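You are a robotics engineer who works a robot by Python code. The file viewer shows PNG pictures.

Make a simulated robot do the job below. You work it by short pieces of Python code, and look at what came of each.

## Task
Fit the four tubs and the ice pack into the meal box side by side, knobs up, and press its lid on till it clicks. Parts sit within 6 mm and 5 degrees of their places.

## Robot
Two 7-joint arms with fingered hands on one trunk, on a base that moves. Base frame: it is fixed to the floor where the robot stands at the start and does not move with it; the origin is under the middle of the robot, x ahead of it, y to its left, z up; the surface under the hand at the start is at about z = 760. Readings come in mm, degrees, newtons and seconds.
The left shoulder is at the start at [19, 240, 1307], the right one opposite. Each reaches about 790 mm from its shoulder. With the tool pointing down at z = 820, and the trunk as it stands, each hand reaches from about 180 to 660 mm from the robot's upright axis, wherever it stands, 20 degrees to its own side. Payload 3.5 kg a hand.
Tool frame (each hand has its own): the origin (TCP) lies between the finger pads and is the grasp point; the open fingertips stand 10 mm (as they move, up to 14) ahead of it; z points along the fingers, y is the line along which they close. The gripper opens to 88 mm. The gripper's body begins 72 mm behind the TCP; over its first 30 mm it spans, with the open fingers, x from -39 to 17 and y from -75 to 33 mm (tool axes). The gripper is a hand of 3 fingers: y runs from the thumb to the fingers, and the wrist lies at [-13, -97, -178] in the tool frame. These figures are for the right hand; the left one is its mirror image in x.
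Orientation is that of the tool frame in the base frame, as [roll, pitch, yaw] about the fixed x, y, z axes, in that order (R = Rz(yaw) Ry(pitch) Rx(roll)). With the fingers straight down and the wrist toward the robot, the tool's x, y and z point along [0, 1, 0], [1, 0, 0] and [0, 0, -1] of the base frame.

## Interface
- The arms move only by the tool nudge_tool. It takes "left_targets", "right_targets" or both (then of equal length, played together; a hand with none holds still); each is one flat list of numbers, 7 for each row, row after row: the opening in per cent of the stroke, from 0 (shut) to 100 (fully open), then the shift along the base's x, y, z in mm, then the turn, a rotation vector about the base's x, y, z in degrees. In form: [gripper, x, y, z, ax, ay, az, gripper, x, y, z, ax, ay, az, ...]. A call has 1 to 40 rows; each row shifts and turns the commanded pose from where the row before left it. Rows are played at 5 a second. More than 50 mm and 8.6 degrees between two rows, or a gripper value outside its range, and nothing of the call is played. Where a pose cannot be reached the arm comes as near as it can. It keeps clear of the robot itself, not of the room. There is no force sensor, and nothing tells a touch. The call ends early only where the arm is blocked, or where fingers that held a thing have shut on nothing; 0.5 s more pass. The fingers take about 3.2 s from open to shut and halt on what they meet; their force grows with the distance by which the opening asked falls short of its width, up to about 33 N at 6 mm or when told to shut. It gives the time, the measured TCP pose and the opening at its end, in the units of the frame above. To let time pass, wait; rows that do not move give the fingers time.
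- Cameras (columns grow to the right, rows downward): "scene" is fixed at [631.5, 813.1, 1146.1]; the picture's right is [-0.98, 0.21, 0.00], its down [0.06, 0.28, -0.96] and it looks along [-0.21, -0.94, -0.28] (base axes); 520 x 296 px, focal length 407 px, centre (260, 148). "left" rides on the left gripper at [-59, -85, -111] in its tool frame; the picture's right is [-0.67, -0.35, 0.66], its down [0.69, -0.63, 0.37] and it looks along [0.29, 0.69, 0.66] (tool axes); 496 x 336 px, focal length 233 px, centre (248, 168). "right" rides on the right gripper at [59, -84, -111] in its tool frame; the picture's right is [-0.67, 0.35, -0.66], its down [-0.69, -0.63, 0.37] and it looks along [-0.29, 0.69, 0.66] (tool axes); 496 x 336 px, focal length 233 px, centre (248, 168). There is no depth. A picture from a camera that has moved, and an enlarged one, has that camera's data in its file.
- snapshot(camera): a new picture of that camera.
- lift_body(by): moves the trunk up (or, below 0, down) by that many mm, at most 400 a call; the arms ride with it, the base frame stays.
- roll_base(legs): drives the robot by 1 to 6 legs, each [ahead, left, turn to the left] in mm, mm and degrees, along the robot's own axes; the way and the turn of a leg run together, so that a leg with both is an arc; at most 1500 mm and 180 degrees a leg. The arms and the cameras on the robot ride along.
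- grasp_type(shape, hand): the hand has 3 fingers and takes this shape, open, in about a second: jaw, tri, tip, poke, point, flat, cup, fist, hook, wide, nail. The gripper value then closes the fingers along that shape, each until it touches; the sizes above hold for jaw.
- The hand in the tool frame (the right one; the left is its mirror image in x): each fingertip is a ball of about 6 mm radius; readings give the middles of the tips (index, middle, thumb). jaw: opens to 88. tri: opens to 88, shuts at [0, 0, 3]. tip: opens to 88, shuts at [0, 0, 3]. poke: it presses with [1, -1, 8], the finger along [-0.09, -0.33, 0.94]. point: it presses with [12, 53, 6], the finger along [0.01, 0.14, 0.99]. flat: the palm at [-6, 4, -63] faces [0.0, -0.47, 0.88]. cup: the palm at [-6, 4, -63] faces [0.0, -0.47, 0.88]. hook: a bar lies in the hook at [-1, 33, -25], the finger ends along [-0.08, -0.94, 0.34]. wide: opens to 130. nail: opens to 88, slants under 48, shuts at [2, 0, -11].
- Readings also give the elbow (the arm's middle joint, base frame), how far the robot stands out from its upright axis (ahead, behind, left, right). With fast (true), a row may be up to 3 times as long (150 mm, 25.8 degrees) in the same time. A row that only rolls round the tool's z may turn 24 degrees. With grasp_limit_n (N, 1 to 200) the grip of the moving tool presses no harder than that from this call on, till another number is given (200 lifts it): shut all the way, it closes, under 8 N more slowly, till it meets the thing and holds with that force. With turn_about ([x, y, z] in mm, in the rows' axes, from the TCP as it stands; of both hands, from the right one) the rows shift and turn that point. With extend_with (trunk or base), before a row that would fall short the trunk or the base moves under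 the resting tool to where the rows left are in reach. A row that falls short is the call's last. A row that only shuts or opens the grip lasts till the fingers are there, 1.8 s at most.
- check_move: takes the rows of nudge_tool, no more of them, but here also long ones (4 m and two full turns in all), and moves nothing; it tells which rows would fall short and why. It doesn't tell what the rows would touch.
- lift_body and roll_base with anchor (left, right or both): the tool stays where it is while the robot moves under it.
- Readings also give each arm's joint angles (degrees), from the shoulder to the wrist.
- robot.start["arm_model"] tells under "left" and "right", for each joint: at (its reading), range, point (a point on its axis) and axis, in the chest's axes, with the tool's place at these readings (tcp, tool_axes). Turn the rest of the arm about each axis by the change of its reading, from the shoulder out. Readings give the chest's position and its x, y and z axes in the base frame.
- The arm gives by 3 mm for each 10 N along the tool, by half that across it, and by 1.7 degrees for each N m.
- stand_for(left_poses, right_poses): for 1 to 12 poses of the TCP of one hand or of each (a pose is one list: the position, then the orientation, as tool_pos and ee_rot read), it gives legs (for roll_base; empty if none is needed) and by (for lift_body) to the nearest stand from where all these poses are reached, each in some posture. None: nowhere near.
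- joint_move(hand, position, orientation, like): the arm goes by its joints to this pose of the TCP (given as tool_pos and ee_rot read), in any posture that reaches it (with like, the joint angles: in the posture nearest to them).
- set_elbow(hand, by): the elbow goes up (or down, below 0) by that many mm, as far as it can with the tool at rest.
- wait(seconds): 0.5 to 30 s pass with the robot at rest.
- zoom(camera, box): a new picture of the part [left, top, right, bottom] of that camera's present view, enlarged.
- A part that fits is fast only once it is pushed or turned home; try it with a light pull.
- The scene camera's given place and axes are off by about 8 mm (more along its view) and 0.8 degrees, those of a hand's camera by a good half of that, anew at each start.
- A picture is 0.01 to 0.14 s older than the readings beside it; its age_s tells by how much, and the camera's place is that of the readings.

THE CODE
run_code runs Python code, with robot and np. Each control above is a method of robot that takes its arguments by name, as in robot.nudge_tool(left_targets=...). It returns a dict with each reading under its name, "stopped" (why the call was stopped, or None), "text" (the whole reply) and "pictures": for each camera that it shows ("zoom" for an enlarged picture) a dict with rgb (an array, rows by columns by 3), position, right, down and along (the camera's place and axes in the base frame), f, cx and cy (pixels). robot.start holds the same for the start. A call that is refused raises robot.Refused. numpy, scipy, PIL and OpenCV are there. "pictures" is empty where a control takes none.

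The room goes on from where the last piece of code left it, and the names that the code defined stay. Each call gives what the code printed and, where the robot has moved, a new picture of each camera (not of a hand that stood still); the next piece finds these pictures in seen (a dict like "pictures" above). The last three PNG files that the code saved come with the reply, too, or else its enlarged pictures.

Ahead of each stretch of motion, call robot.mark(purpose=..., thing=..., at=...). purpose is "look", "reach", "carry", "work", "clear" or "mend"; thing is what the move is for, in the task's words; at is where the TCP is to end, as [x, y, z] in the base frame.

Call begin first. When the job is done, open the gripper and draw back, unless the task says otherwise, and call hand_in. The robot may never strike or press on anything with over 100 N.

Request:
begin()

```text
The code runs in /workdir/runs/start0.
clock: 0.0
left_tool_pos: [377.3, 147.8, 1050.3]
left_ee_rot: [-179.9, 0.1, 90.0]
left_finger_gap: 87.8
left_shape: jaw
left_fingertips: [[-5.2, 48.8, 2.3], [8.7, 50.2, 3.3], [0.4, -50.0, 1.1]]
left_joint angles: [10.8, -3.6, -13.1, 134.0, 40.8, -137.6, 61.5]
left_elbow: [95.5, 212.0, 1017.9]
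right_tool_pos: [413.3, -234.6, 1101.6]
right_ee_rot: [-180.0, -0.1, 90.0]
right_finger_gap: 87.7
right_shape: jaw
right_fingertips: [[5.3, 49.4, 2.5], [-9.1, 50.2, 3.7], [0.0, -49.7, 0.8]]
right_joint angles: [23.0, 3.8, 6.7, 131.6, 70.3, -156.8, 69.5]
right_elbow: [159.5, -253.2, 1039.3]
trunk travel left (down, up): [-381.0, 74.0]
robot x, y, heading: [-3.7, 2.3, 0.0]
stands out: [477.0, 230.0, 299.0, 304.0]
chest position: [-22.8, 0.0, 1307.4]
chest axes: [[0.9999, 0.0, -0.0172], [0.0, 1.0, 0.0003], [0.0172, -0.0003, 0.9999]]
at 0 s; pictures: scene, right, left
```

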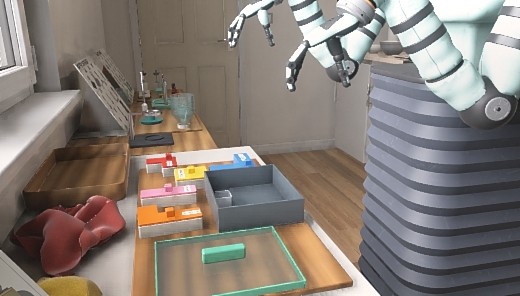

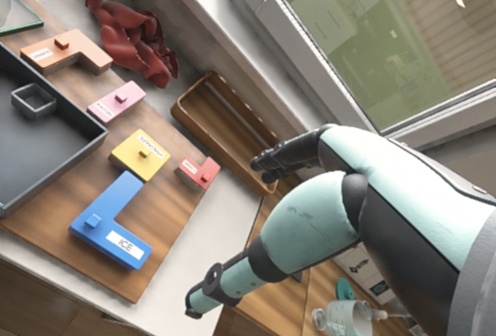

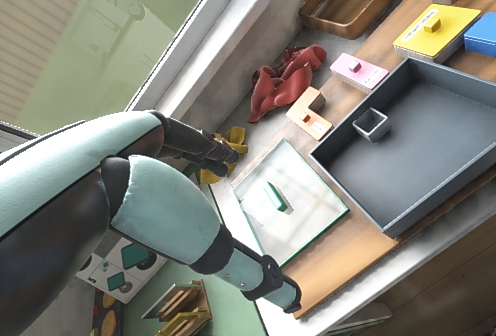

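```python
from PIL import Image
import cv2
print(robot.start.keys())
for k,v in robot.start['pictures'].items():
    print(k, {a:(b if a!='rgb' else b.shape) for a,b in v.items()})
print(robot.start['arm_model'])
def zz(cam, box, name):
    r=robot.zoom(camera=cam, box=box)
    p=r['pictures']['zoom']
    Image.fromarray(p['rgb']).save(name)
    print(name,p['rgb'].shape,{a:b for a,b in p.items() if a!='rgb'})
    return p
S1=zz('scene',[120,130,360,296],'s1.png')
R1=zz('right',[0,0,250,300],'r1.png')
L1=zz('left',[220,0,496,300],'l1.png')
```

```text
dict_keys(['stopped', 'text', 'clock', 'left_tool_pos', 'left_ee_rot', 'left_finger_gap', 'left_shape', 'left_fingertips', 'left_joint angles', 'left_elbow', 'right_tool_pos', 'right_ee_rot', 'right_finger_gap', 'right_shape', 'right_fingertips', 'right_joint angles', 'right_elbow', 'trunk travel left (down, up)', 'robot x, y, heading', 'stands out', 'chest position', 'chest axes', 'pictures', 'arm_model'])
scene {'position': array([ 631.5,  813.1, 1146.1]), 'right': array([-0.9767,  0.2147,  0.    ]), 'down': array([ 0.0609,  0.2771, -0.9589]), 'along': array([-0.2058, -0.9365, -0.2837]), 'f': 406.6, 'cx': 260.0, 'cy': 148.0, 'age_s': 0.076, 'rgb': (296, 520, 3)}
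right {'position': array([ 327. , -174.5, 1212.2]), 'right': array([ 0.349 , -0.6701,  0.6551]), 'down': array([-0.63  , -0.6853, -0.3654]), 'along': array([ 0.6939, -0.2852, -0.6613]), 'f': 232.7, 'cx': 248.0, 'cy': 168.0, 'age_s': 0.1, 'rgb': (336, 496, 3)}
left {'position': array([ 291.4,   87.7, 1160.8]), 'right': array([-0.3503, -0.669 , -0.6555]), 'down': array([-0.6286,  0.6868, -0.365 ]), 'along': array([ 0.6944,  0.2842, -0.6611]), 'f': 232.7, 'cx': 248.0, 'cy': 168.0, 'age_s': 0.078, 'rgb': (336, 496, 3)}
{'left': {'at': [10.83, -3.59, -13.13, 133.97, 40.77, -137.58, 61.54], 'range': [[-66.0, 170.0], [-23.0, 147.0], [-147.0, 147.0], [2.0, 144.0], [-164.0, 164.0], [-164.0, 164.0], [-172.0, 172.0]], 'point': [[38.2, 173.4, 1.1], [42.0, 240.7, 1.4], [58.0, 234.5, -87.3], [122.5, 212.1, -288.8], [195.7, 191.0, -230.6], [303.5, 160.9, -71.6], [337.4, 160.9, -114.9]], 'axis': [[0.0004, -0.9554, -0.2953], [0.9819, -0.0555, 0.1809], [-0.177, 0.0679, 0.9819], [-0.288, -0.9575, 0.0143], [-0.5544, 0.1546, -0.8178], [-0.9077, -0.413, -0.0744], [-0.6155, -0.0002, 0.7881]], 'slides': [False, False, False, False, False, False, False], 'tcp': [403.4, 148.3, -247.7], 'tool_axes': [[-0.0004, 1.0, 0.0], [0.9999, 0.0004, 0.0173], [0.0173, 0.0, -0.9999]]}, 'right': {'at': [23.05, 3.83, 6.7, 131.62, 70.33, -156.76, 69.45], 'range': [[-66.0, 170.0], [-23.0, 147.0], [-147.0, 147.0], [2.0, 144.0], [-164.0, 164.0], [-164.0, 164.0], [-172.0, 172.0]], 'point': [[38.2, -172.6, 1.2], [46.0, -239.6, 2.8], [80.6, -243.6, -80.6], [187.8, -252.9, -264.1], [253.7, -251.2, -194.5], [338.7, -245.6, -19.7], [372.6, -245.7, -63.1]], 'axis': [[-0.0004, -0.9553, 0.2958], [-0.9197, -0.1158, -0.3752], [0.3821, -0.0442, -0.9231], [-0.0176, -0.999, 0.0405], [0.437, 0.0288, 0.899], [0.9467, -0.3041, 0.1059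], [0.6162, -0.0007, -0.7876]], 'slides': [False, False, False, False, False, False, False], 'tcp': [438.8, -233.1, -195.8], 'tool_axes': [[0.0003, 1.0, -0.0007], [0.9998, -0.0002, 0.0182], [0.0182, -0.0007, -0.9998]]}}
s1.png (296, 520, 3) {'position': array([ 631.5,  813.1, 1146.1]), 'right': array([-0.9767,  0.2147,  0.    ]), 'down': array([ 0.0609,  0.2771, -0.9589]), 'along': array([-0.2058, -0.9365, -0.2837]), 'f': 725.1, 'cx': 295.7, 'cy': 32.1, 'age_s': 0.076}
r1.png (336, 496, 3) {'position': array([ 327. , -174.5, 1212.2]), 'right': array([ 0.349 , -0.6701,  0.6551]), 'down': array([-0.63  , -0.6853, -0.3654]), 'along': array([ 0.6939, -0.2852, -0.6613]), 'f': 260.6, 'cx': 277.8, 'cy': 188.2, 'age_s': 0.1}
l1.png (336, 496, 3) {'position': array([ 291.4,   87.7, 1160.8]), 'right': array([-0.3503, -0.669 , -0.6555]), 'down': array([-0.6286,  0.6868, -0.365 ]), 'along': array([ 0.6944,  0.2842, -0.6611]), 'f': 260.6, 'cx': 218.2, 'cy': 188.2, 'age_s': 0.078}
at 0 s; pictures: s1.png, r1.png, l1.png
```

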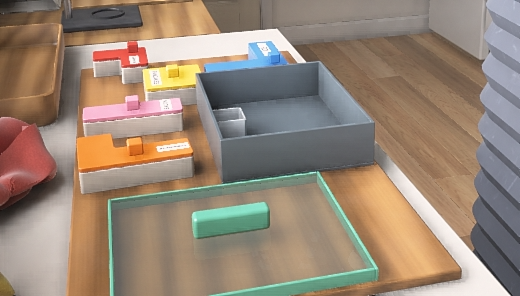

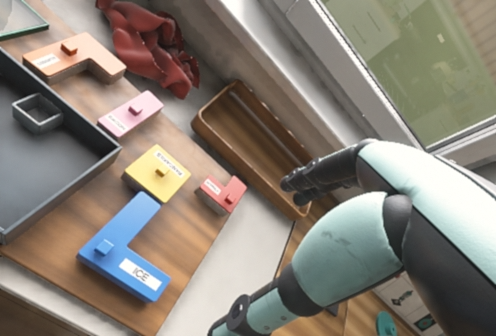

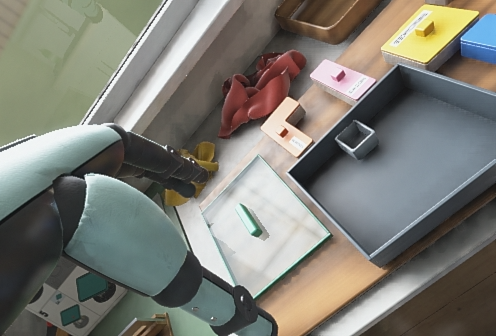

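```python
import pickle
def mosaic(cam, box, k=4):
    base=robot.snapshot(camera=cam)['pictures'][cam]
    H,W=base['rgb'].shape[:2]
    tw,th=W/k,H/k
    l,t,r,b=box
    out=np.zeros((int((b-t)*k),int((r-l)*k),3),np.float32); wt=np.zeros(out.shape[:2],np.float32)
    F=base['f']*k; CX=(base['cx']-l)*k; CY=(base['cy']-t)*k
    nx=int(np.ceil((r-l-4)/(tw-4))); ny=int(np.ceil((b-t-4)/(th-4)))
    for x in np.linspace(l,max(l,r-tw),nx):
        for y in np.linspace(t,max(t,b-th),ny):
            x0=int(round(min(x,W-tw))); y0=int(round(min(y,H-th)))
            p=robot.zoom(camera=cam,box=[x0,y0,int(round(x0+tw)),int(round(y0+th))])['pictures']['zoom']
            s=F/p['f']
            M=np.array([[s,0,CX-0.5-s*(p['cx']-0.5)],[0,s,CY-0.5-s*(p['cy']-0.5)]])
            out+=cv2.warpAffine(p['rgb'].astype(np.float32),M,out.shape[1::-1])
            wt+=cv2.warpAffine(np.ones(p['rgb'].shape[:2],np.float32),M,out.shape[1::-1])
    o=dict(base); o['rgb']=np.clip(out/np.maximum(wt,1e-3)[...,None],0,255).astype(np.uint8); o['f']=F;o['cx']=CX;o['cy']=CY
    return o
def save(p,name): Image.fromarray(p['rgb'] if isinstance(p,dict) else p).save(name)
S=mosaic('scene',[125,140,365,296],5); save(S,'S.png')
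R=mosaic('right',[0,0,240,310],4); save(R,'R.png')
L=mosaic('left',[220,0,496,320],4); save(L,'L.png')
pickle.dump((S,R,L),open('m0.pkl','wb'))
```

```text
at 0 s; pictures: S.png, R.png, L.png
```

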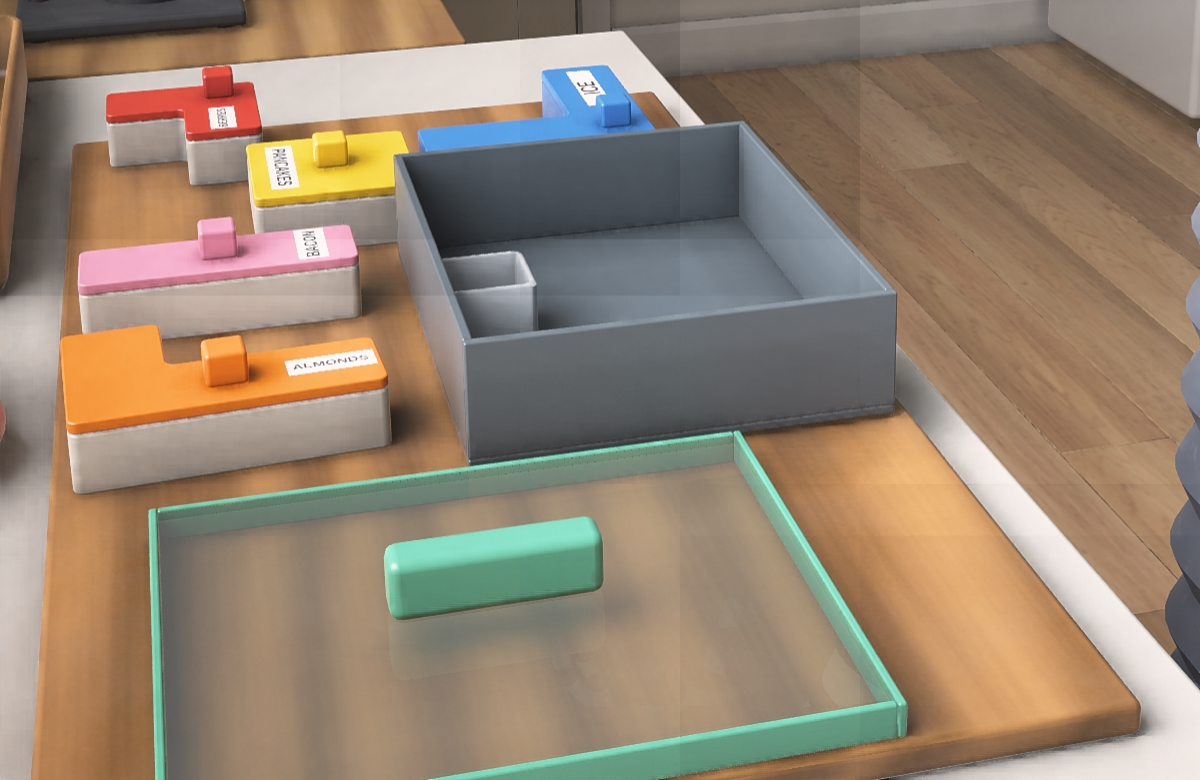

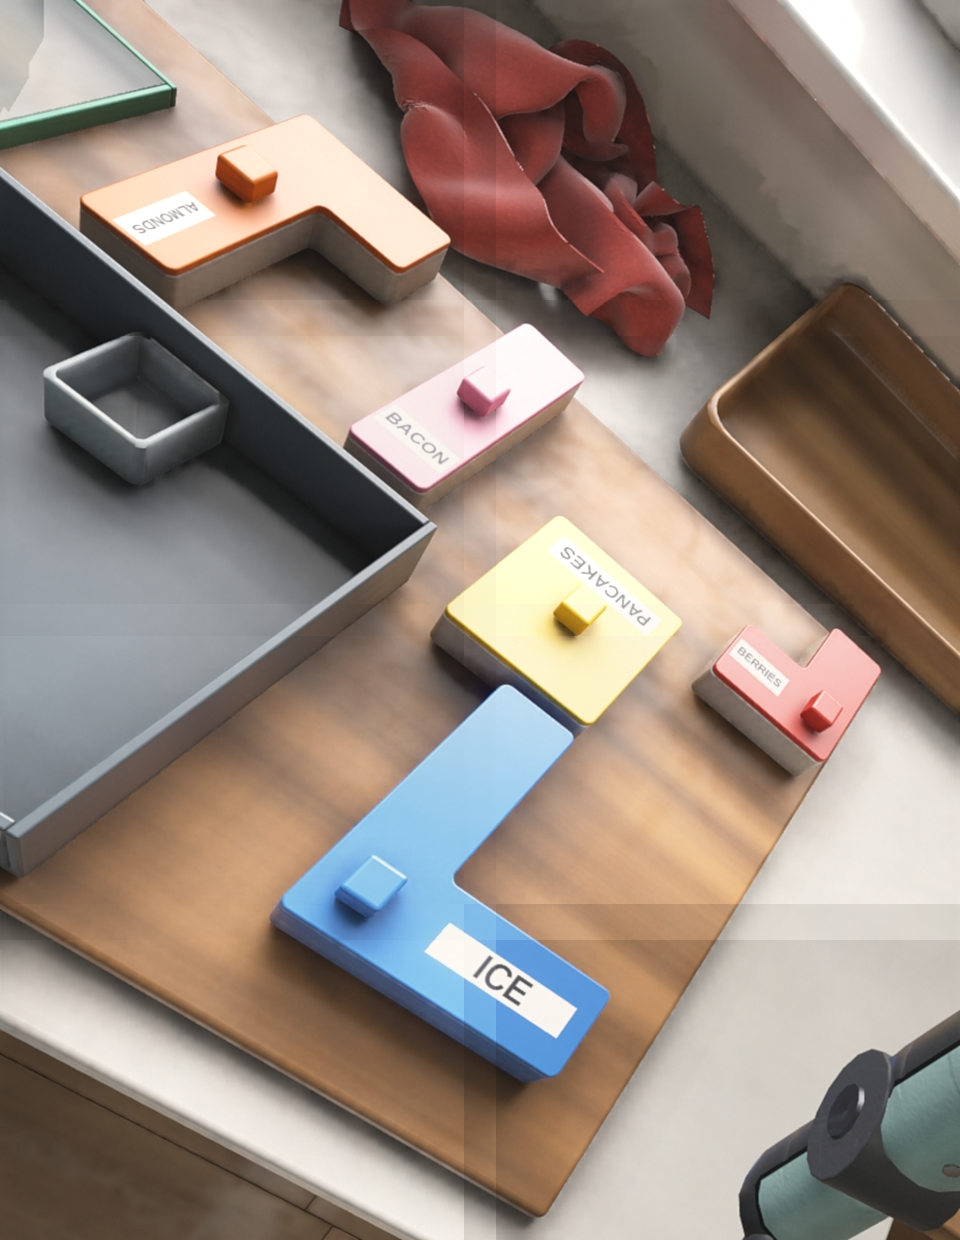

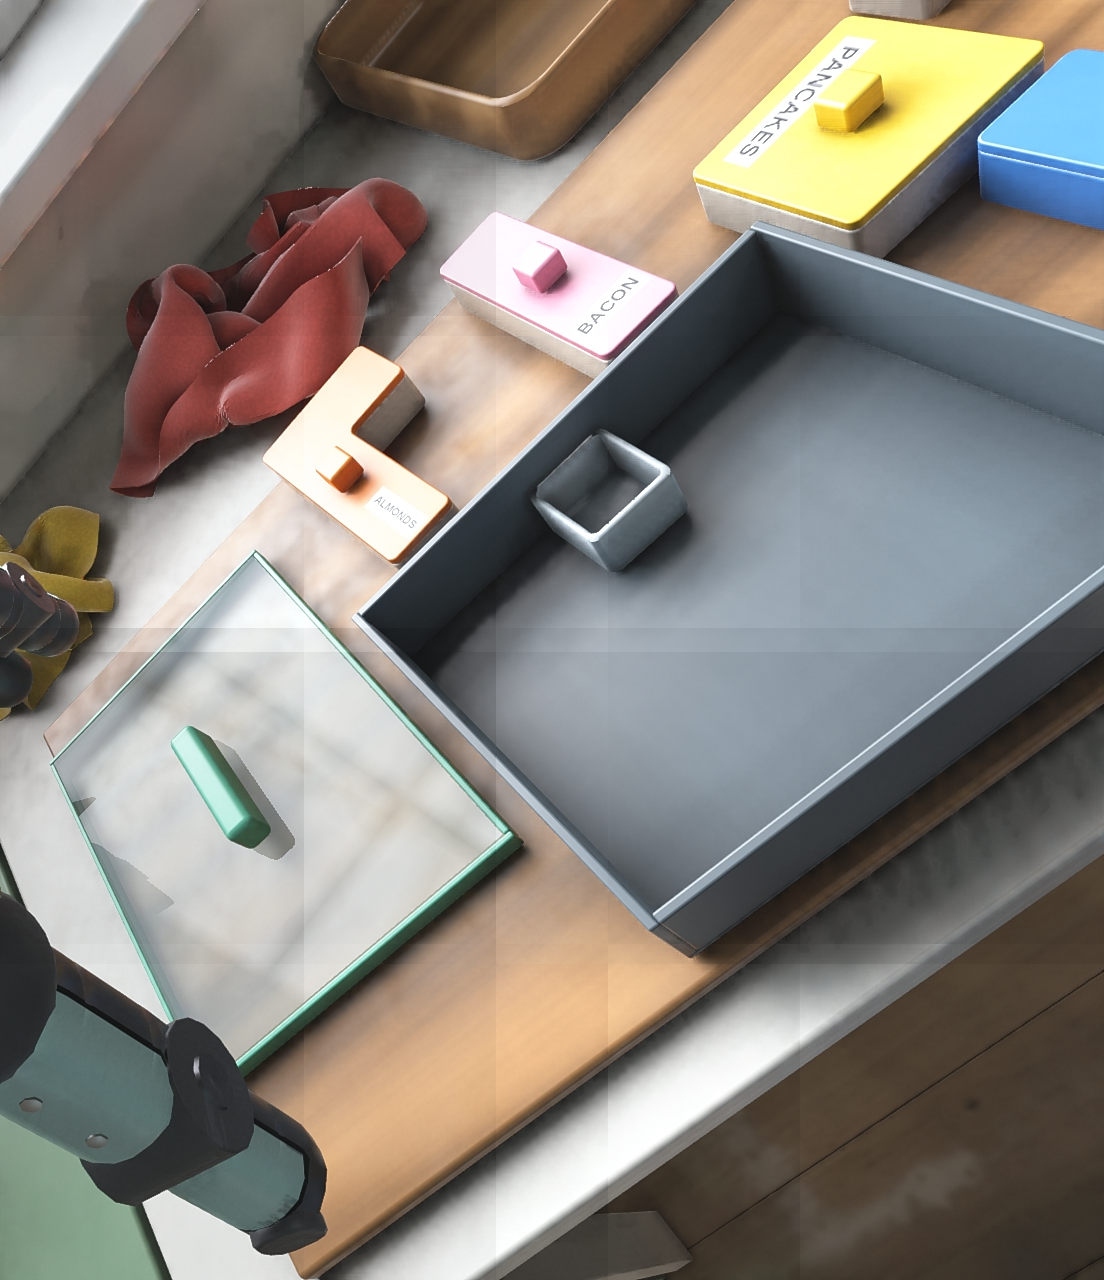

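```python
from scipy.spatial.transform import Rotation as Rot
from scipy.optimize import least_squares
np.set_printoptions(precision=1,suppress=True,linewidth=160)
def ray(p,uv):
    d=p['along']+p['right']*(uv[0]-p['cx'])/p['f']+p['down']*(uv[1]-p['cy'])/p['f']
    return np.array(p['position'],float), d/np.linalg.norm(d)
def proj(p,X):
    d=np.asarray(X,float)-p['position']
    z=d@p['along']
    return np.stack([p['cx']+p['f']*(d@p['right'])/z,p['cy']+p['f']*(d@p['down'])/z],-1)
def onz(p,uv,z):
    o,d=ray(p,uv); return o+d*(z-o[2])/d[2]
def tri(obs):
    A=np.zeros((3,3));b=np.zeros(3)
    for p,uv in obs:
        o,d=ray(p,uv); M=np.eye(3)-np.outer(d,d);A+=M;b+=M@o
    X=np.linalg.solve(A,b)
    return X,[proj(p,X)-uv for p,uv in obs]
pts={'boxA':[(S,(465,341)),(L,(354,617))],
'boxB':[(S,(395,155)),(L,(757,221)),(R,(437,527))],
'boxC':[(S,(743,121)),(R,(14,838))],
'boxD':[(S,(897,292)),(L,(657,927))],
'boxDbot':[(S,(893,412)),(L,(692,957))],
'lidB':[(S,(150,510)),(L,(255,551)),(R,(175,88))],
'lidC':[(S,(738,431)),(L,(511,833))],
'or':[(S,(223,342)),(R,(247,163)),(L,(333,462))],
'pk':[(S,(216,221)),(R,(484,385)),(L,(533,258))],
'ye':[(S,(329,135)),(R,(581,603)),(L,(845,85))],
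'rd':[(S,(217,69)),(R,(823,706))],
'bl':[(S,(614,99)),(R,(372,880))],
'or_c':[(S,(66,428)),(R,(305,112)),(L,(261,460))],
'or_c2':[(S,(389,378)),(R,(78,197)),(L,(396,563))],
'ye_c':[(S,(253,200)),(R,(558,513)),(L,(692,177))],
}
for k,o in pts.items(): print(k,*tri(o))
```

```text
boxA [558.6 116.7 823. ] [array([0.1, 0.2]), array([-0.1, -0.2])]
boxB [561.5 -91.7 823.8] [array([11.4,  0.3]), array([-7.1, 10.6]), array([18.9, -2.1])]
boxC [391.6 -95.2 826.5] [array([12.6,  1.3]), array([ 27.2, -11.9])]
boxD [386.2 110.8 823.7] [array([3.7, 1.2]), array([-2., -5.])]
boxDbot [386.4 112.5 772.5] [array([4.5, 1.3]), array([-2.2, -5.5])]
lidB [672.  139.7 779.1] [array([ 9.7, -0.6]), array([0.8, 8.5]), array([19.2, -1.6])]
lidC [456.3 131.3 781.6] [array([1.5, 0.7]), array([-0.7, -1.6])]
or [643.1  77.2 813.1] [array([11.4,  0. ]), array([21.6, -1.8]), array([-0.2,  9.7])]
pk [643.9 -48.9 813.4] [array([13.2,  1.9]), array([19.9, -3.9]), array([-2.9, 11. ])]
ye [ 587.8 -152.9  814.5] [array([13.7,  1. ]), array([19.9, -2.8]), array([-11.1,  14.9])]
rd [ 642.6 -272.   812.1] [array([11. ,  8.2]), array([11.3, -8.1])]
bl [ 441.1 -173.4  815.3] [array([11.3,  3. ]), array([ 17.5, -10.6])]
or_c [701.8 102.8 796.8] [array([ 9.3, -1.8]), array([18.7, -0.5]), array([-0.2, 10.5])]
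or_c2 [581.9  90.5 798.3] [array([ 9.8, -0.8]), array([21.1,  1.1]), array([-2. ,  7.2])]
ye_c [ 626.9 -113.1  797.9] [array([13.5,  1.7]), array([17.4, -0.6]), array([-9.9, 10.7])]
at 0 s; pictures: none, as the robot has not moved
```

```python
def adj(p,d):
    # d: camera-frame translation(3), rotvec deg (3)
    Rc=np.stack([p['right'],p['down'],p['along']],1)
    u,_,vt=np.linalg.svd(Rc);Rc=u@vt
    Rn=Rc@Rot.from_rotvec(np.radians(d[3:6])).as_matrix()
    o=dict(p);o['position']=p['position']+Rc@d[:3];o['right'],o['down'],o['along']=Rn.T
    return o
cams=[S,R,L]; idx={id(S):0,id(R):1,id(L):2}
names=list(pts)
X0=np.array([tri(pts[k])[0] for k in names])
groups=[['boxA','boxB','boxC','boxD'],['lidB','lidC'],['or','pk','ye','rd','bl'],['or_c','or_c2','ye_c']]
def res(x):
    ds=x[:18].reshape(3,6);X=x[18:].reshape(-1,3)
    cs=[adj(c,d) for c,d in zip(cams,ds)]
    r=[]
    for k,Xk in zip(names,X):
        for p,uv in pts[k]: r+=list((proj(cs[idx[id(p)]],Xk)-uv)/2)
    for g in groups:
        z=np.array([X[names.index(k),2] for k in g]); r+=list((z-z.mean())/0.3)
    r+=list(ds[0]/[5,5,8,.5,.5,.5])+list(ds[1]/[3,3,4,.3,.3,.3])+list(ds[2]/[3,3,4,.3,.3,.3])
    return np.array(r)
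sol=least_squares(res,np.r_[np.zeros(18),X0.ravel()])
ds=sol.x[:18].reshape(3,6);print(np.round(ds,2).tolist(),sol.cost)
for k,X in zip(names,sol.x[18:].reshape(-1,3)):print(k,X)
Sa,Ra,La=[adj(c,d) for c,d in zip(cams,ds)]
def topview(p,z,xr=(340,740),yr=(-340,400),s=2):
    xs=np.arange(xr[1],xr[0],-1/s);ys=np.arange(yr[1],yr[0],-1/s)
    Y,X=np.meshgrid(ys,xs)
    uv=proj(p,np.stack([X,Y,np.full_like(X,z)],-1)).astype(np.float32)-0.5
    return cv2.remap(p['rgb'],uv[...,0],uv[...,1],cv2.INTER_LINEAR)
def grid(im,xr=(340,740),yr=(-340,400),s=2,step=50):
    im=im.copy()
    for x in range(int(np.ceil(xr[0]/step)*step),int(xr[1]),step):
        v=int((xr[1]-x)*s);cv2.line(im,(0,v),(im.shape[1],v),(0,255,0),1);cv2.putText(im,str(x),(2,v-2),0,0.45,(0,255,255),1)
    for y in range(int(np.ceil(yr[0]/step)*step),int(yr[1]),step):
        u=int((yr[1]-y)*s);cv2.line(im,(u,0),(u,im.shape[0]),(0,255,0),1);cv2.putText(im,str(y),(u+2,12),0,0.45,(0,255,255),1)
    return im
save(grid(topview(Ra,798)),'a.png');save(grid(topview(La,798)),'b.png');save(grid(topview(Sa,798)),'c.png')
```

```text
[[-0.64, -2.51, 3.84, -0.32, 0.56, 0.47], [2.84, -0.27, -1.5, 0.16, 0.24, 0.13], [0.81, 3.15, 4.17, -0.37, -0.07, -0.11]] 13.153853972324587
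boxA [553.1 121.1 823.8]
boxB [559.3 -88.5 823.7]
boxC [388.9 -93.8 823.7]
boxD [383.  115.1 823.7]
boxDbot [383.2 116.8 772.1]
lidB [669.1 141.5 781.1]
lidC [452.6 135.3 781.3]
or [640.2  79.6 814.3]
pk [640.8 -45.9 814.3]
ye [ 585.1 -149.8  814.4]
rd [ 637.2 -271.9  814.4]
bl [ 438.2 -173.1  814.3]
or_c [698.4 104.9 798.5]
or_c2 [579.9  93.1 798.6]
ye_c [ 623.7 -109.9  798.6]
at 0 s; pictures: a.png, b.png, c.png
```

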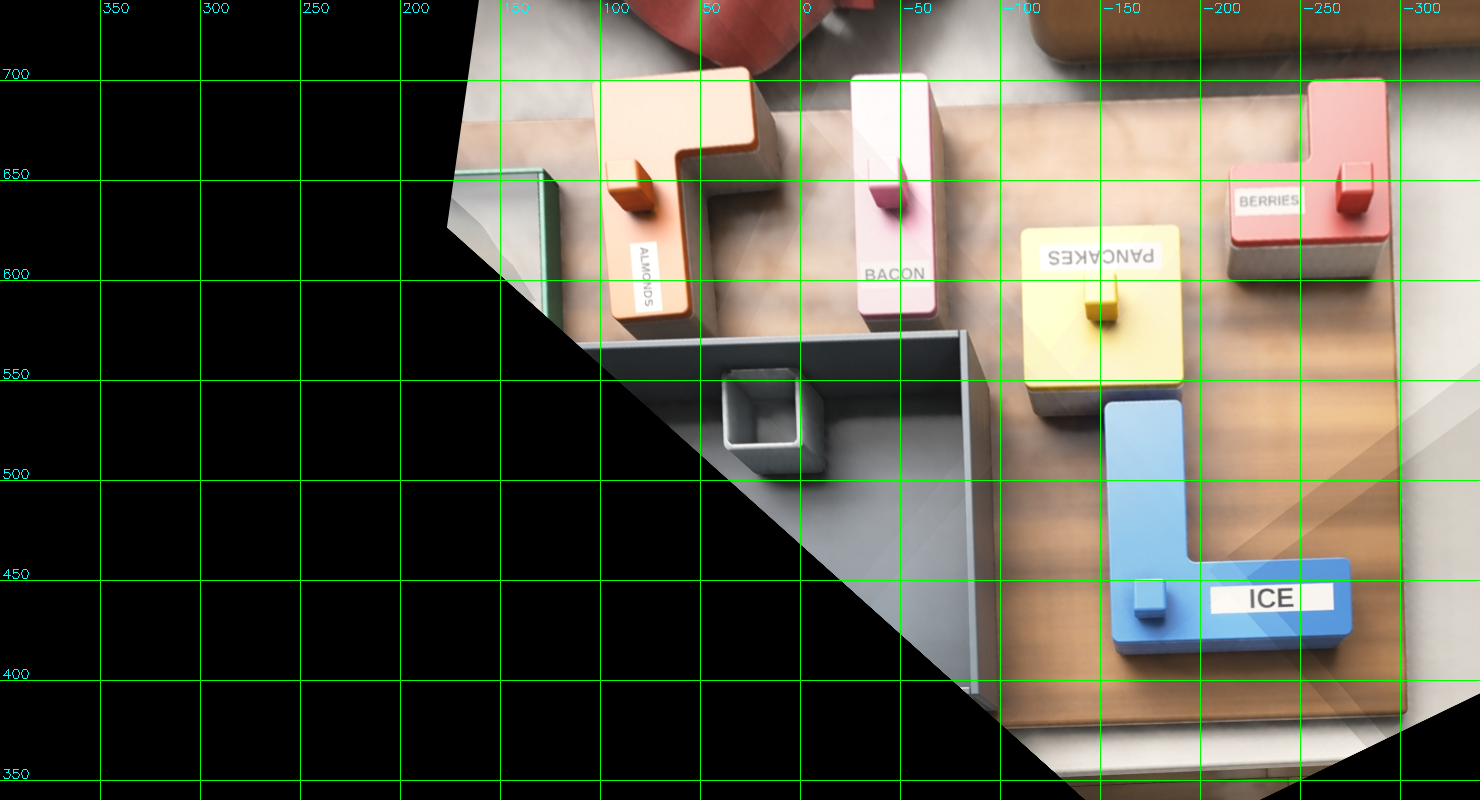

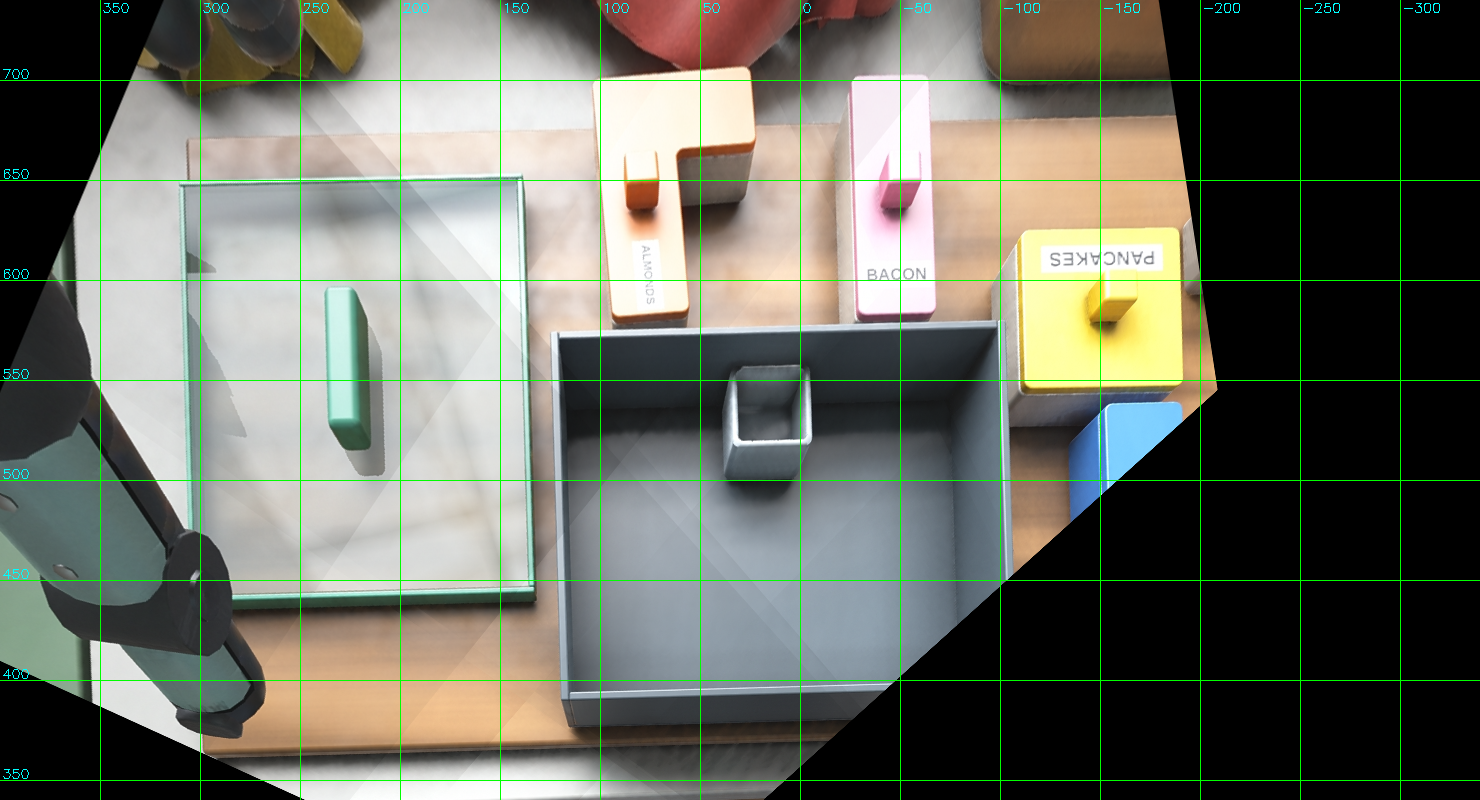

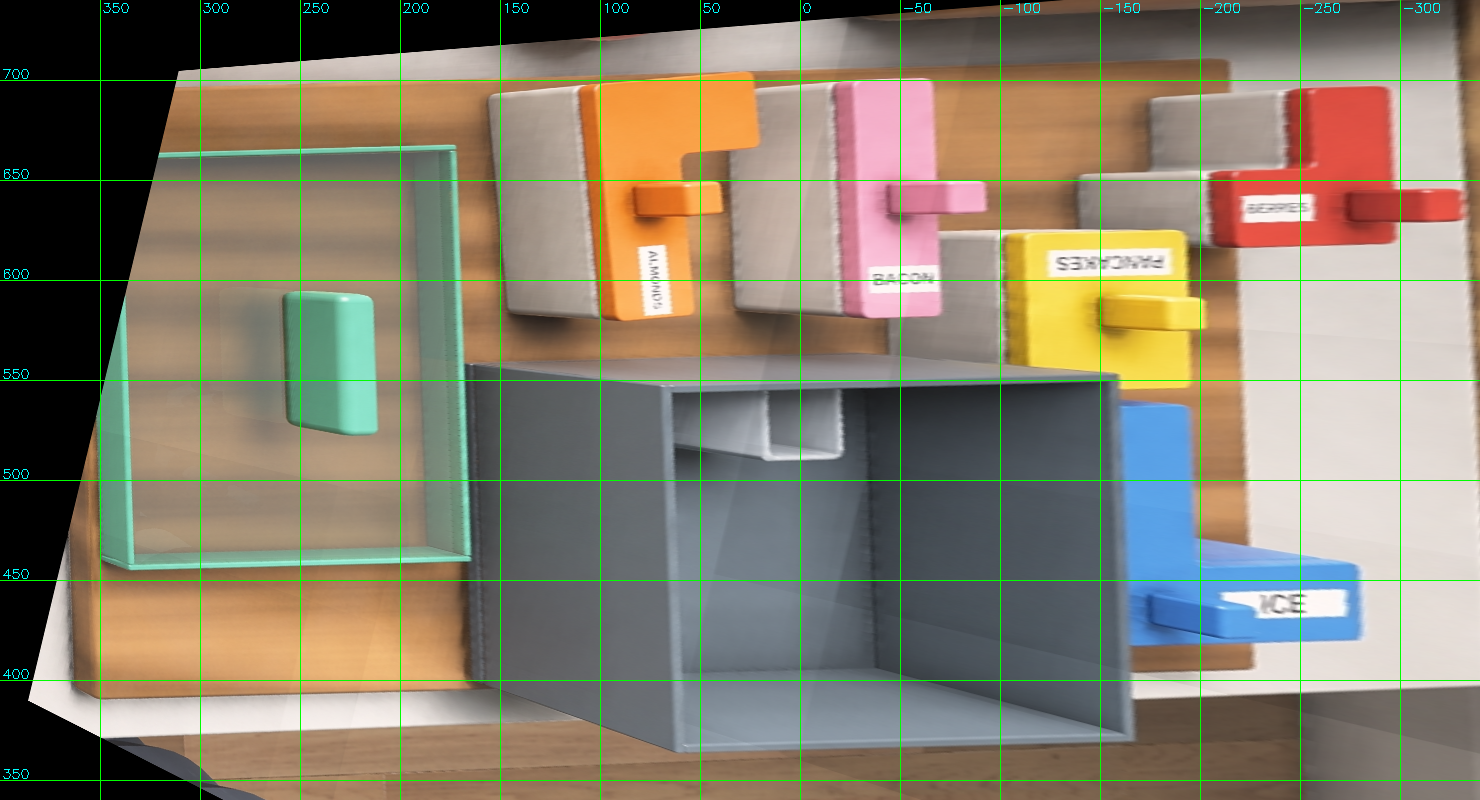

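```python
# cells in (x,y) units relative to knob
shapes={'or':[(1,0),(1,-1),(0,0),(-1,0)],'pk':[(1,0),(0,0),(-1,0)],'ye':[(.5,.5),(.5,-.5),(-.5,.5),(-.5,-.5)],
'rd':[(0,0),(1,0),(0,1)],'bl':[(0,0),(1,0),(2,0),(0,-1),(0,-2)]}
free={(i,j) for i in range(4) for j in range(5)}-{(3,2)}
def rotc(c,k):
    for _ in range(k%4): c=[(-y,x) for x,y in c]
    return c
pl={}
for n,c in shapes.items():
    pl[n]=[];seen_=set()
    for k in [0,1,-1,2]:
        for i in np.arange(0,4,.5):
            for j in np.arange(0,5,.5):
                s=frozenset((i+x,j+y) for x,y in rotc(c,k))
                if s<=free and s not in seen_: seen_.add(s);pl[n].append((k,i,j,s))
sols=[]
def rec(ns,used,acc):
    if not ns: sols.append(acc);return
    for q in pl[ns[0]]:
        if not(q[3]&used): rec(ns[1:],used|q[3],{**acc,ns[0]:q})
rec(list(shapes),frozenset(),{})
for s in sols:
    print({n:(q[0]*90,float(q[1]),float(q[2])) for n,q in s.items()})
    for i in range(3,-1,-1): print(' '.join(next((n for n,q in s.items() if (i,j) in q[3]),'##') for j in range(4,-1,-1)))
H=mosaic('scene',[215,0,430,120],5); save(H,'H.png')
```

```text
{'or': (90, 2.0, 2.0), 'pk': (90, 0.0, 3.0), 'ye': (0, 0.5, 0.5), 'rd': (90, 3.0, 0.0), 'bl': (0, 1.0, 4.0)}
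bl or ## rd rd
bl or or or rd
bl bl bl ye ye
pk pk pk ye ye
at 0 s; pictures: H.png
```

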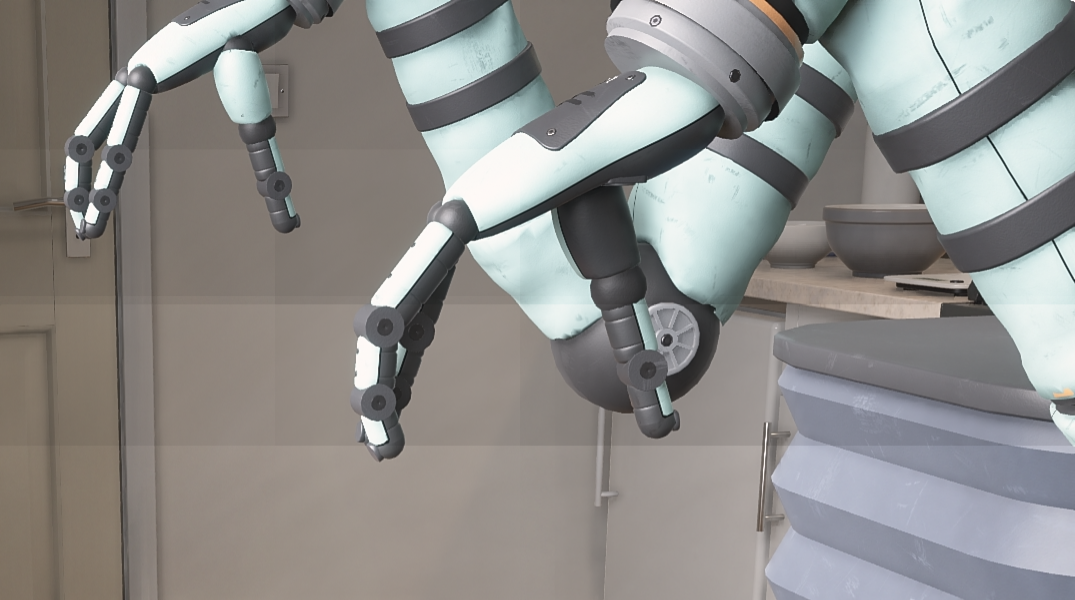

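```python
def P(x,y,z,psi): return [x,y,z,180,0,90+psi]
rp=[P(637,-272,808,-89),P(520,-66,808,2),P(640,80,808,4),P(491,14,808,92),P(438,-173,808,2),P(448,93,808,2),P(585,-150,808,2),P(432,-48,808,2),P(641,-46,808,2),P(409,52,808,92)]
lp=[P(558,226,790,-88),P(471,13,835,2)]
print(robot.stand_for(right_poses=rp,left_poses=lp)['text'])
for p in rp: print(p,robot.stand_for(right_poses=[p])['text'])
for p in lp: print(p,robot.stand_for(left_poses=[p])['text'])
def crop(p,box,s=3):
    l,t,r,b=box
    return cv2.resize(p['rgb'][t:b,l:r],None,fx=s,fy=s,interpolation=cv2.INTER_CUBIC)
save(crop(S,(40,200,560,520),3),'a.png')
save(crop(S,(560,380,960,780),3),'b.png')
```

```text
legs: [[150.0, 75.0, 0.0]]
by: -100.0
[637, -272, 808, 180, 0, 1] legs: [[75.0, 0.0, 0.0]]
by: -300.0
[520, -66, 808, 180, 0, 92] legs: []
by: -100.0
[640, 80, 808, 180, 0, 94] legs: [[75.0, 75.0, 0.0]]
by: -200.0
[491, 14, 808, 180, 0, 182] legs: []
by: -200.0
[438, -173, 808, 180, 0, 92] legs: []
by: 0.0
[448, 93, 808, 180, 0, 92] legs: [[0.0, 75.0, 0.0]]
by: -100.0
[585, -150, 808, 180, 0, 92] legs: []
by: -200.0
[432, -48, 808, 180, 0, 92] legs: []
by: -100.0
[641, -46, 808, 180, 0, 92] legs: []
by: -300.0
[409, 52, 808, 180, 0, 182] legs: []
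by: -200.0
[558, 226, 790, 180, 0, 2] legs: []
by: -300.0
[471, 13, 835, 180, 0, 92] legs: []
by: -100.0
at 0 s; pictures: scene, a.png, b.png
```

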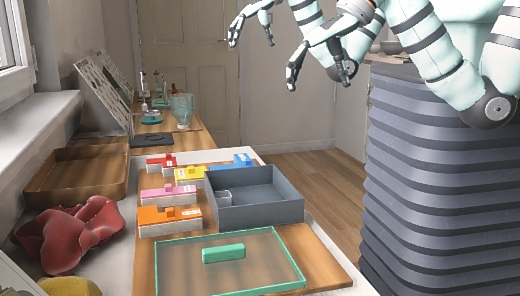

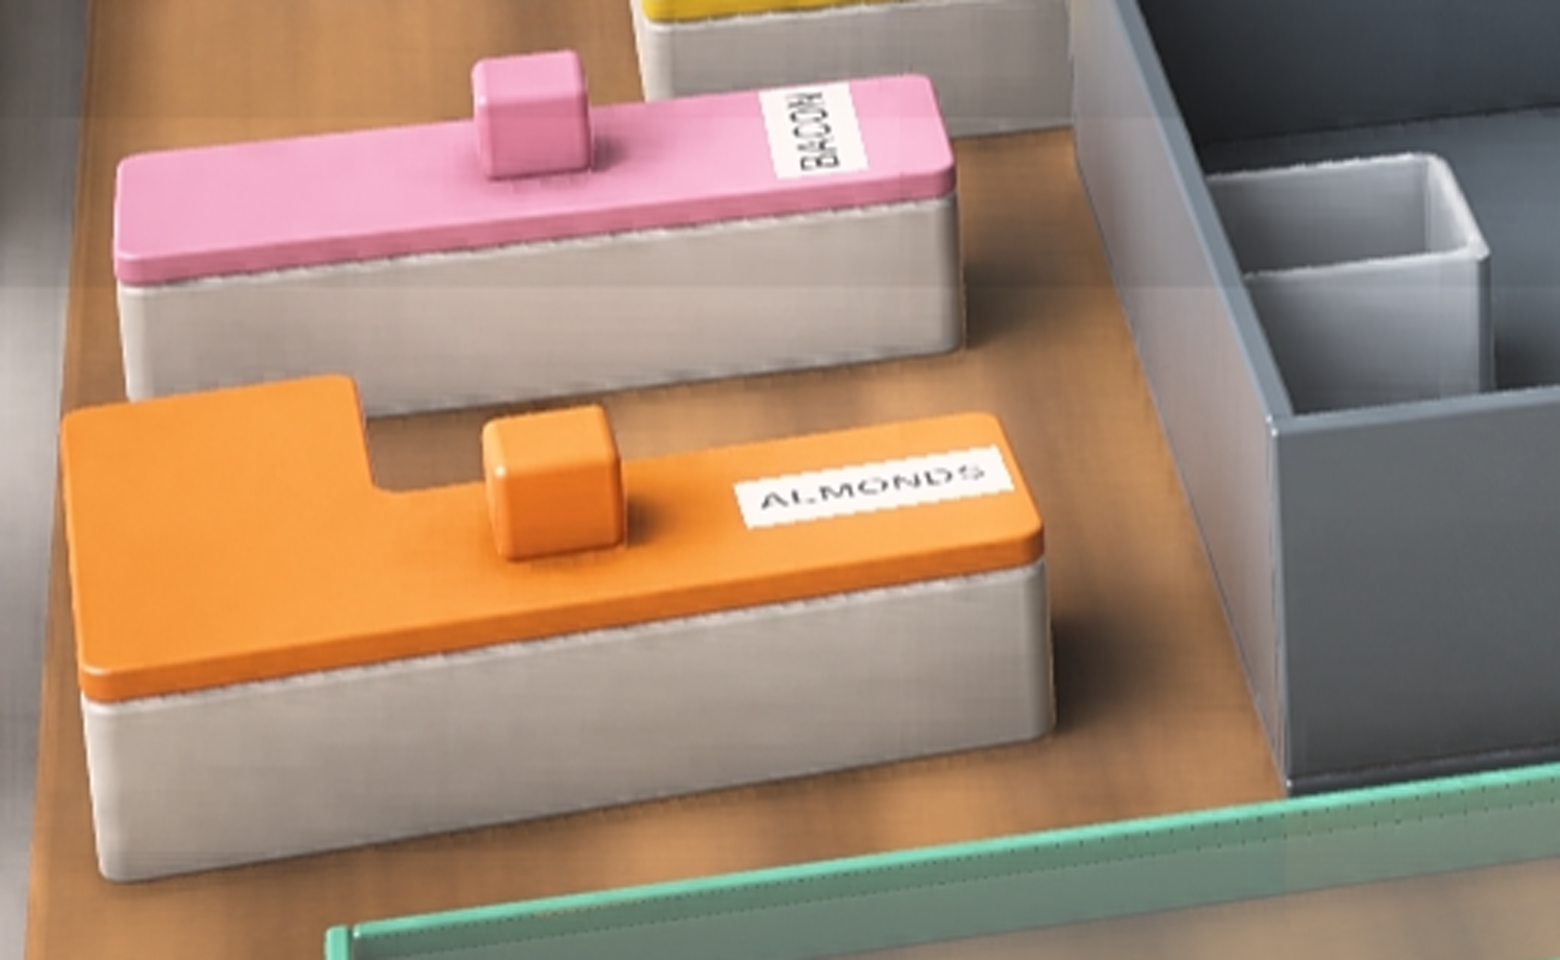

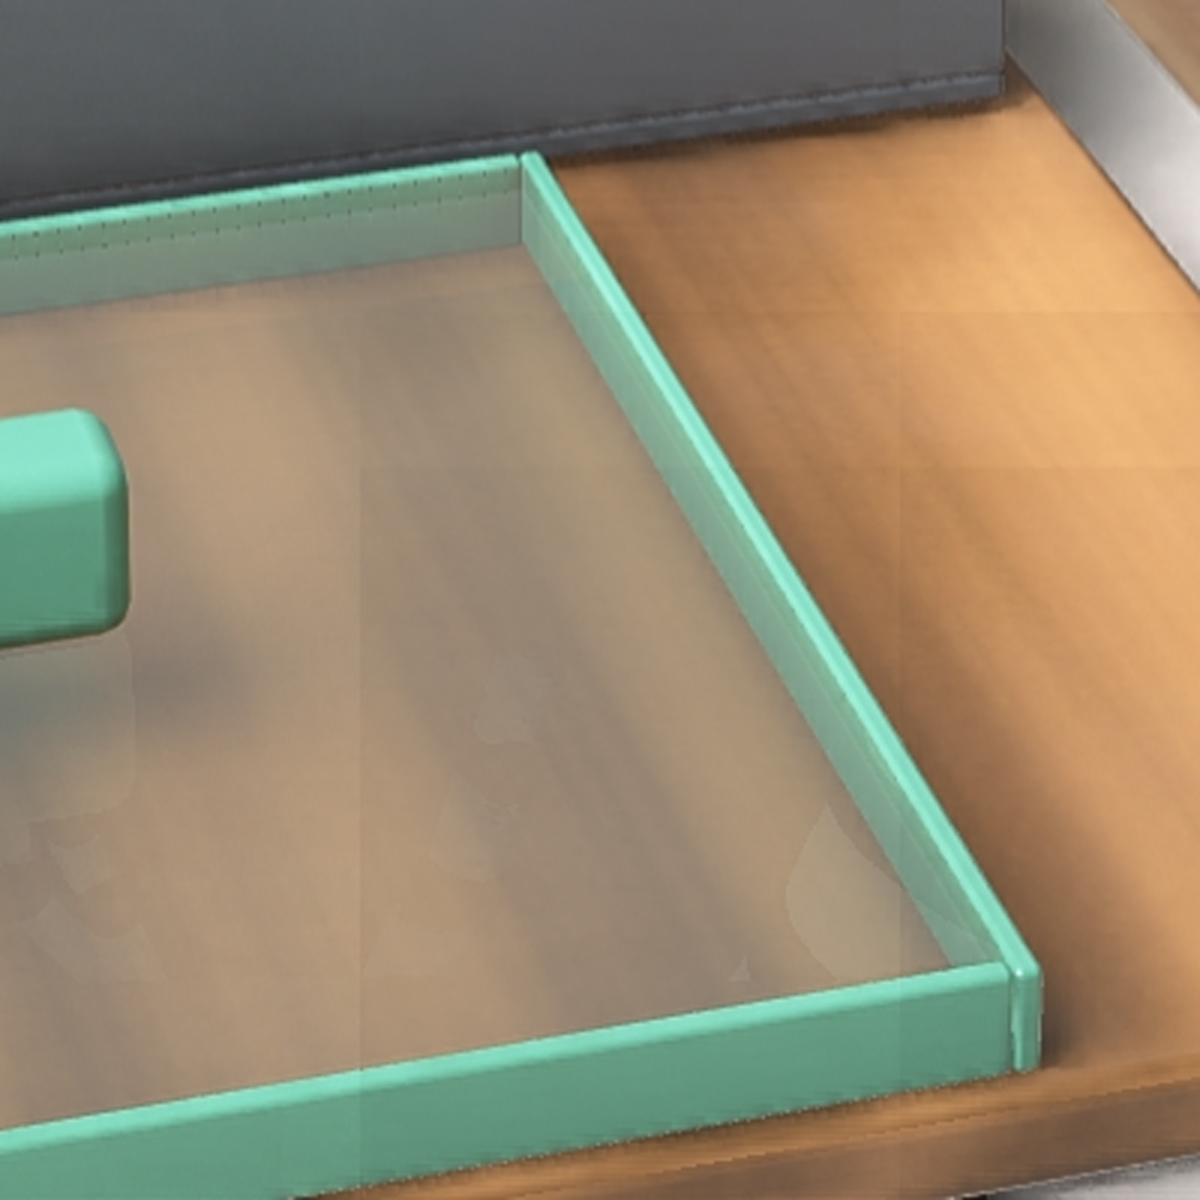

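```python
AM=robot.start['arm_model']
def fk(side,q,allp=False):
    m=AM[side];Rm=np.eye(3);t=np.zeros(3);P_=[];A_=[]
    for i in range(7):
        a=np.array(m['axis'][i]);a/=np.linalg.norm(a);p=np.array(m['point'][i])
        P_.append(Rm@p+t);A_.append(Rm@a)
        Ri=Rot.from_rotvec(a*np.radians(q[i]-m['at'][i])).as_matrix()
        t=t+Rm@(p-Ri@p);Rm=Rm@Ri
    pos=Rm@np.array(m['tcp'])+t;Rt=Rm@np.array(m['tool_axes']).T
    return (pos,Rt,np.array(P_),np.array(A_)) if allp else (pos,Rt)
def Rpsi(psi): return Rot.from_euler('xyz',[180,0,90+psi],degrees=True).as_matrix()
def ik(side,q0,pos,Rt,it=60):
    q=np.array(q0,float);rg=np.array(AM[side]['range'])
    for _ in range(it):
        p,Rm,P_,A_=fk(side,q,True)
        e=np.r_[pos-p,200*Rot.from_matrix(Rt@Rm.T).as_rotvec()]
        J=np.vstack([np.cross(A_,p-P_).T,200*A_.T])
        Ji=J.T@np.linalg.inv(J@J.T+100*np.eye(6))
        u=(q-rg.mean(1))/(rg[:,1]-rg[:,0])*2
        dq=Ji@e+(np.eye(7)-Ji@J)@(-0.05*u**7)
        q=np.clip(q+np.degrees(np.clip(dq,-.2,.2)),rg[:,0],rg[:,1])
        if np.linalg.norm(e)<0.3:break
    return q,np.linalg.norm(e)
CA=np.array(robot.start['chest axes']).T;CP=np.array(robot.start['chest position'])
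def sim(side,poses,shift):
    q=np.array(robot.start[side+'_joint angles']);cp=CP+shift
    cur=np.r_[np.array(robot.start[side+'_tool_pos'])+shift,0]
    for p in poses:
        p=np.array(p,float);em=0
        for s in np.linspace(0,1,15)[1:]:
            w=cur+(p-cur)*s
            q,e=ik(side,q,CA.T@(w[:3]-cp),CA.T@Rpsi(w[3]));em=max(em,e)
        cur=p
        print(p,q,round(em,1),'elbow',CA@fk(side,q,True)[2][3]+cp)
rseq=[(637,-272,808,-89),(520,-66,808,2),(640,80,808,4),(491,14,808,92),(438,-173,808,2),(448,93,808,2),(585,-150,808,2),(432,-48,808,2),(641,-46,808,2),(409,52,808,92)]
lseq=[(640,80,808,-86),(491,14,808,2),(641,-46,808,2),(409,52,808,-88),(558,226,790,-88),(471,13,835,2)]
for sh in [(100,0,-250),(100,50,-200)]:
    print(sh);sim('right',rseq,np.array(sh));sim('left',lseq,np.array(sh))
print(onz(La,(690,1262),0),onz(La,(690,1262),200),onz(La,(660,1213),200),onz(La,(900,845),760))
s0=robot.start['pictures']['scene']
for uv in [(368,75),(360,255)]:
    o,d=ray(s0,uv);print([o+d*(y-o[1])/d[1] for y in (-150,0,150)])
save(mosaic('left',[250,168,496,336],3),'a.png');save(mosaic('right',[0,168,248,336],3),'b.png');save(mosaic('scene',[260,0,520,296],3),'c.png')
```

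```text
(100, 0, -250)
[ 637. -272.  808.  -89.] [  49.7   -7.    18.4   74.6    2.6 -143.8  126.9] 0.1 elbow [ 357.7 -174.9  874.7]
[520. -66. 808.   2.] [  21.8   -6.4  -21.   119.1   35.4 -133.4   68.3] 0.0 elbow [ 244.7 -187.3  787.3]
[640.  80. 808.   4.] [  55.3   -7.7  -29.1   69.6   33.3 -105.    75.4] 0.3 elbow [ 363.3 -143.3  895.2]
[491.  14. 808.  92.] [  42.7   17.3  -32.9  101.5   98.9 -108.2    4.4] 0.0 elbow [ 347.7 -284.9  858.9]
[ 438. -173.  808.    2.] [  18.1   36.9  -28.3  143.9   69.4 -135.2  100.6] 0.1 elbow [ 231.5 -403.2  829.1]
[448.  93. 808.   2.] [  42.9   -3.8  -54.6  107.6   63.4 -153.   128.9] 0.1 elbow [ 323.6 -169.9  841.5]
[ 585. -150.  808.    2.] [  41.2   39.   -37.5  112.3   64.3 -108.8   87.3] 0.0 elbow [ 331.6 -389.3  896.2]
[432. -48. 808.   2.] [  44.3   27.7  -57.8  134.5   81.6 -151.   140.8] 0.1 elbow [ 347.5 -328.4  873.7]
[641. -46. 808.   2.] [  58.9   26.5  -51.3   90.3   61.6 -101.3   91.3] 0.0 elbow [ 397.5 -303.9  936.9]
[409.  52. 808.  92.] [ 55.8  29.6 -59.1 116.1  91.3 -80.3  18. ] 0.0 elbow [ 385.8 -322.4  924.9]
[640.  80. 808. -86.] [  52.3   11.6   -7.5   65.9   94.9 -118.1  -18.9] 0.0 elbow [383.2 254.2 898.1]
[491.  14. 808.   2.] [  22.5   -8.9  -32.3  117.4   33.6 -140.4   85.1] 0.0 elbow [242.5 169.8 790.3]
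[641. -46. 808.   2.] [  53.5   -3.4  -30.8   74.6   36.6 -110.7   83. ] 0.3 elbow [366.1 166.8 888.1]
[409.  52. 808. -88.] [  30.1   30.   -31.7  126.6  100.5 -109.1   15.9] 0.0 elbow [292.2 361.7 839.1]
[558. 226. 790. -88.] [  34.8   41.2  -16.5   89.5  119.1 -111.5  -21.9] 0.0 elbow [305.8 412.7 889.1]
[471.  13. 835.   2.] [  49.2   18.4  -52.3  123.4   90.3 -161.3  146.9] 0.3 elbow [367.8 277.3 880.4]
(100, 50, -200)
[ 637. -272.  808.  -89.] [  43.6    1.1   14.    71.7    7.4 -135.2  125. ] 0.1 elbow [ 347.3 -171.9  903.9]
[520. -66. 808.   2.] [  16.3    7.9  -22.2  120.    38.1 -119.6   66.4] 0.0 elbow [ 225.4 -214.8  825.8]
[640.  80. 808.   4.] [ 46.3  -1.8 -30.5  75.4  31.1 -99.2  70.5] 0.3 elbow [ 346.4 -133.3  909.6]
[491.  14. 808.  92.] [ 36.5  25.9 -34.9 102.1  98.2 -99.   -7.1] 0.0 elbow [ 321.5 -284.1  899.9]
[ 438. -173.  808.    2.] [   1.8   36.4  -18.2  139.8   52.9 -111.8   73.3] 0.0 elbow [ 148.8 -361.3  860.7]
[448.  93. 808.   2.] [  21.5   -4.4  -48.3  113.    31.4 -132.8   95.1] 0.0 elbow [ 236.1 -137.6  833.5]
[ 585. -150.  808.    2.] [  25.2   30.1  -21.3  109.6   52.1 -103.3   65.3] 0.0 elbow [ 270.5 -319.6  879.2]
[432. -48. 808.   2.] [  11.2   16.3  -37.6  134.9   42.6 -131.3   88.1] 0.0 elbow [ 195.6 -254.6  822.7]
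[641. -46. 808.   2.] [  40.3   18.4  -31.3   90.9   45.1 -100.4   70.8] 0.0 elbow [ 338.7 -243.9  901.9]
[409.  52. 808.  92.] [ 35.9  28.8 -47.3 117.5  89.2 -91.4   6.9] 0.0 elbow [ 315.  -295.3  899.4]
[640.  80. 808. -86.] [  52.6    7.5  -14.    57.8   86.9 -103.3  -27.7] 0.0 elbow [380.6 279.7 943.8]
[491.  14. 808.   2.] [  18.7  -13.4  -37.2  105.7   16.4 -122.2   78.6] 0.0 elbow [219.7 197.7 838. ]
[641. -46. 808.   2.] [ 55.8 -10.5 -33.7  58.5  26.4 -96.3  82. ] 0.3 elbow [357.4 178.3 946.6]
[409.  52. 808. -88.] [ 31.7  26.3 -43.7 119.1  86.5 -96.   10.6] 0.0 elbow [298.3 389.  882.5]
[558. 226. 790. -88.] [ 35.6  38.7 -27.4  87.5 110.4 -96.9 -27.6] 0.0 elbow [311.  447.6 930.2]
[471.  13. 835.   2.] [  29.1   -3.6  -45.6  111.6   42.4 -142.6  106.2] 0.0 elbow [272.3 237.1 851.1]
[356.8 363.5   0. ] [345.6 316.3 200. ] [381.2 312.6 200. ] [377.8  44.  760. ]
[array([ 138. , -150. , 1030.5]), array([ 214.8,    0. , 1048.5]), array([ 291.7,  150. , 1066.5])]
[array([ 120.7, -150. ,  509.3]), array([200.3,   0. , 608.5]), array([279.8, 150. , 707.7])]
at 0 s; pictures: a.png, b.png, c.png
```

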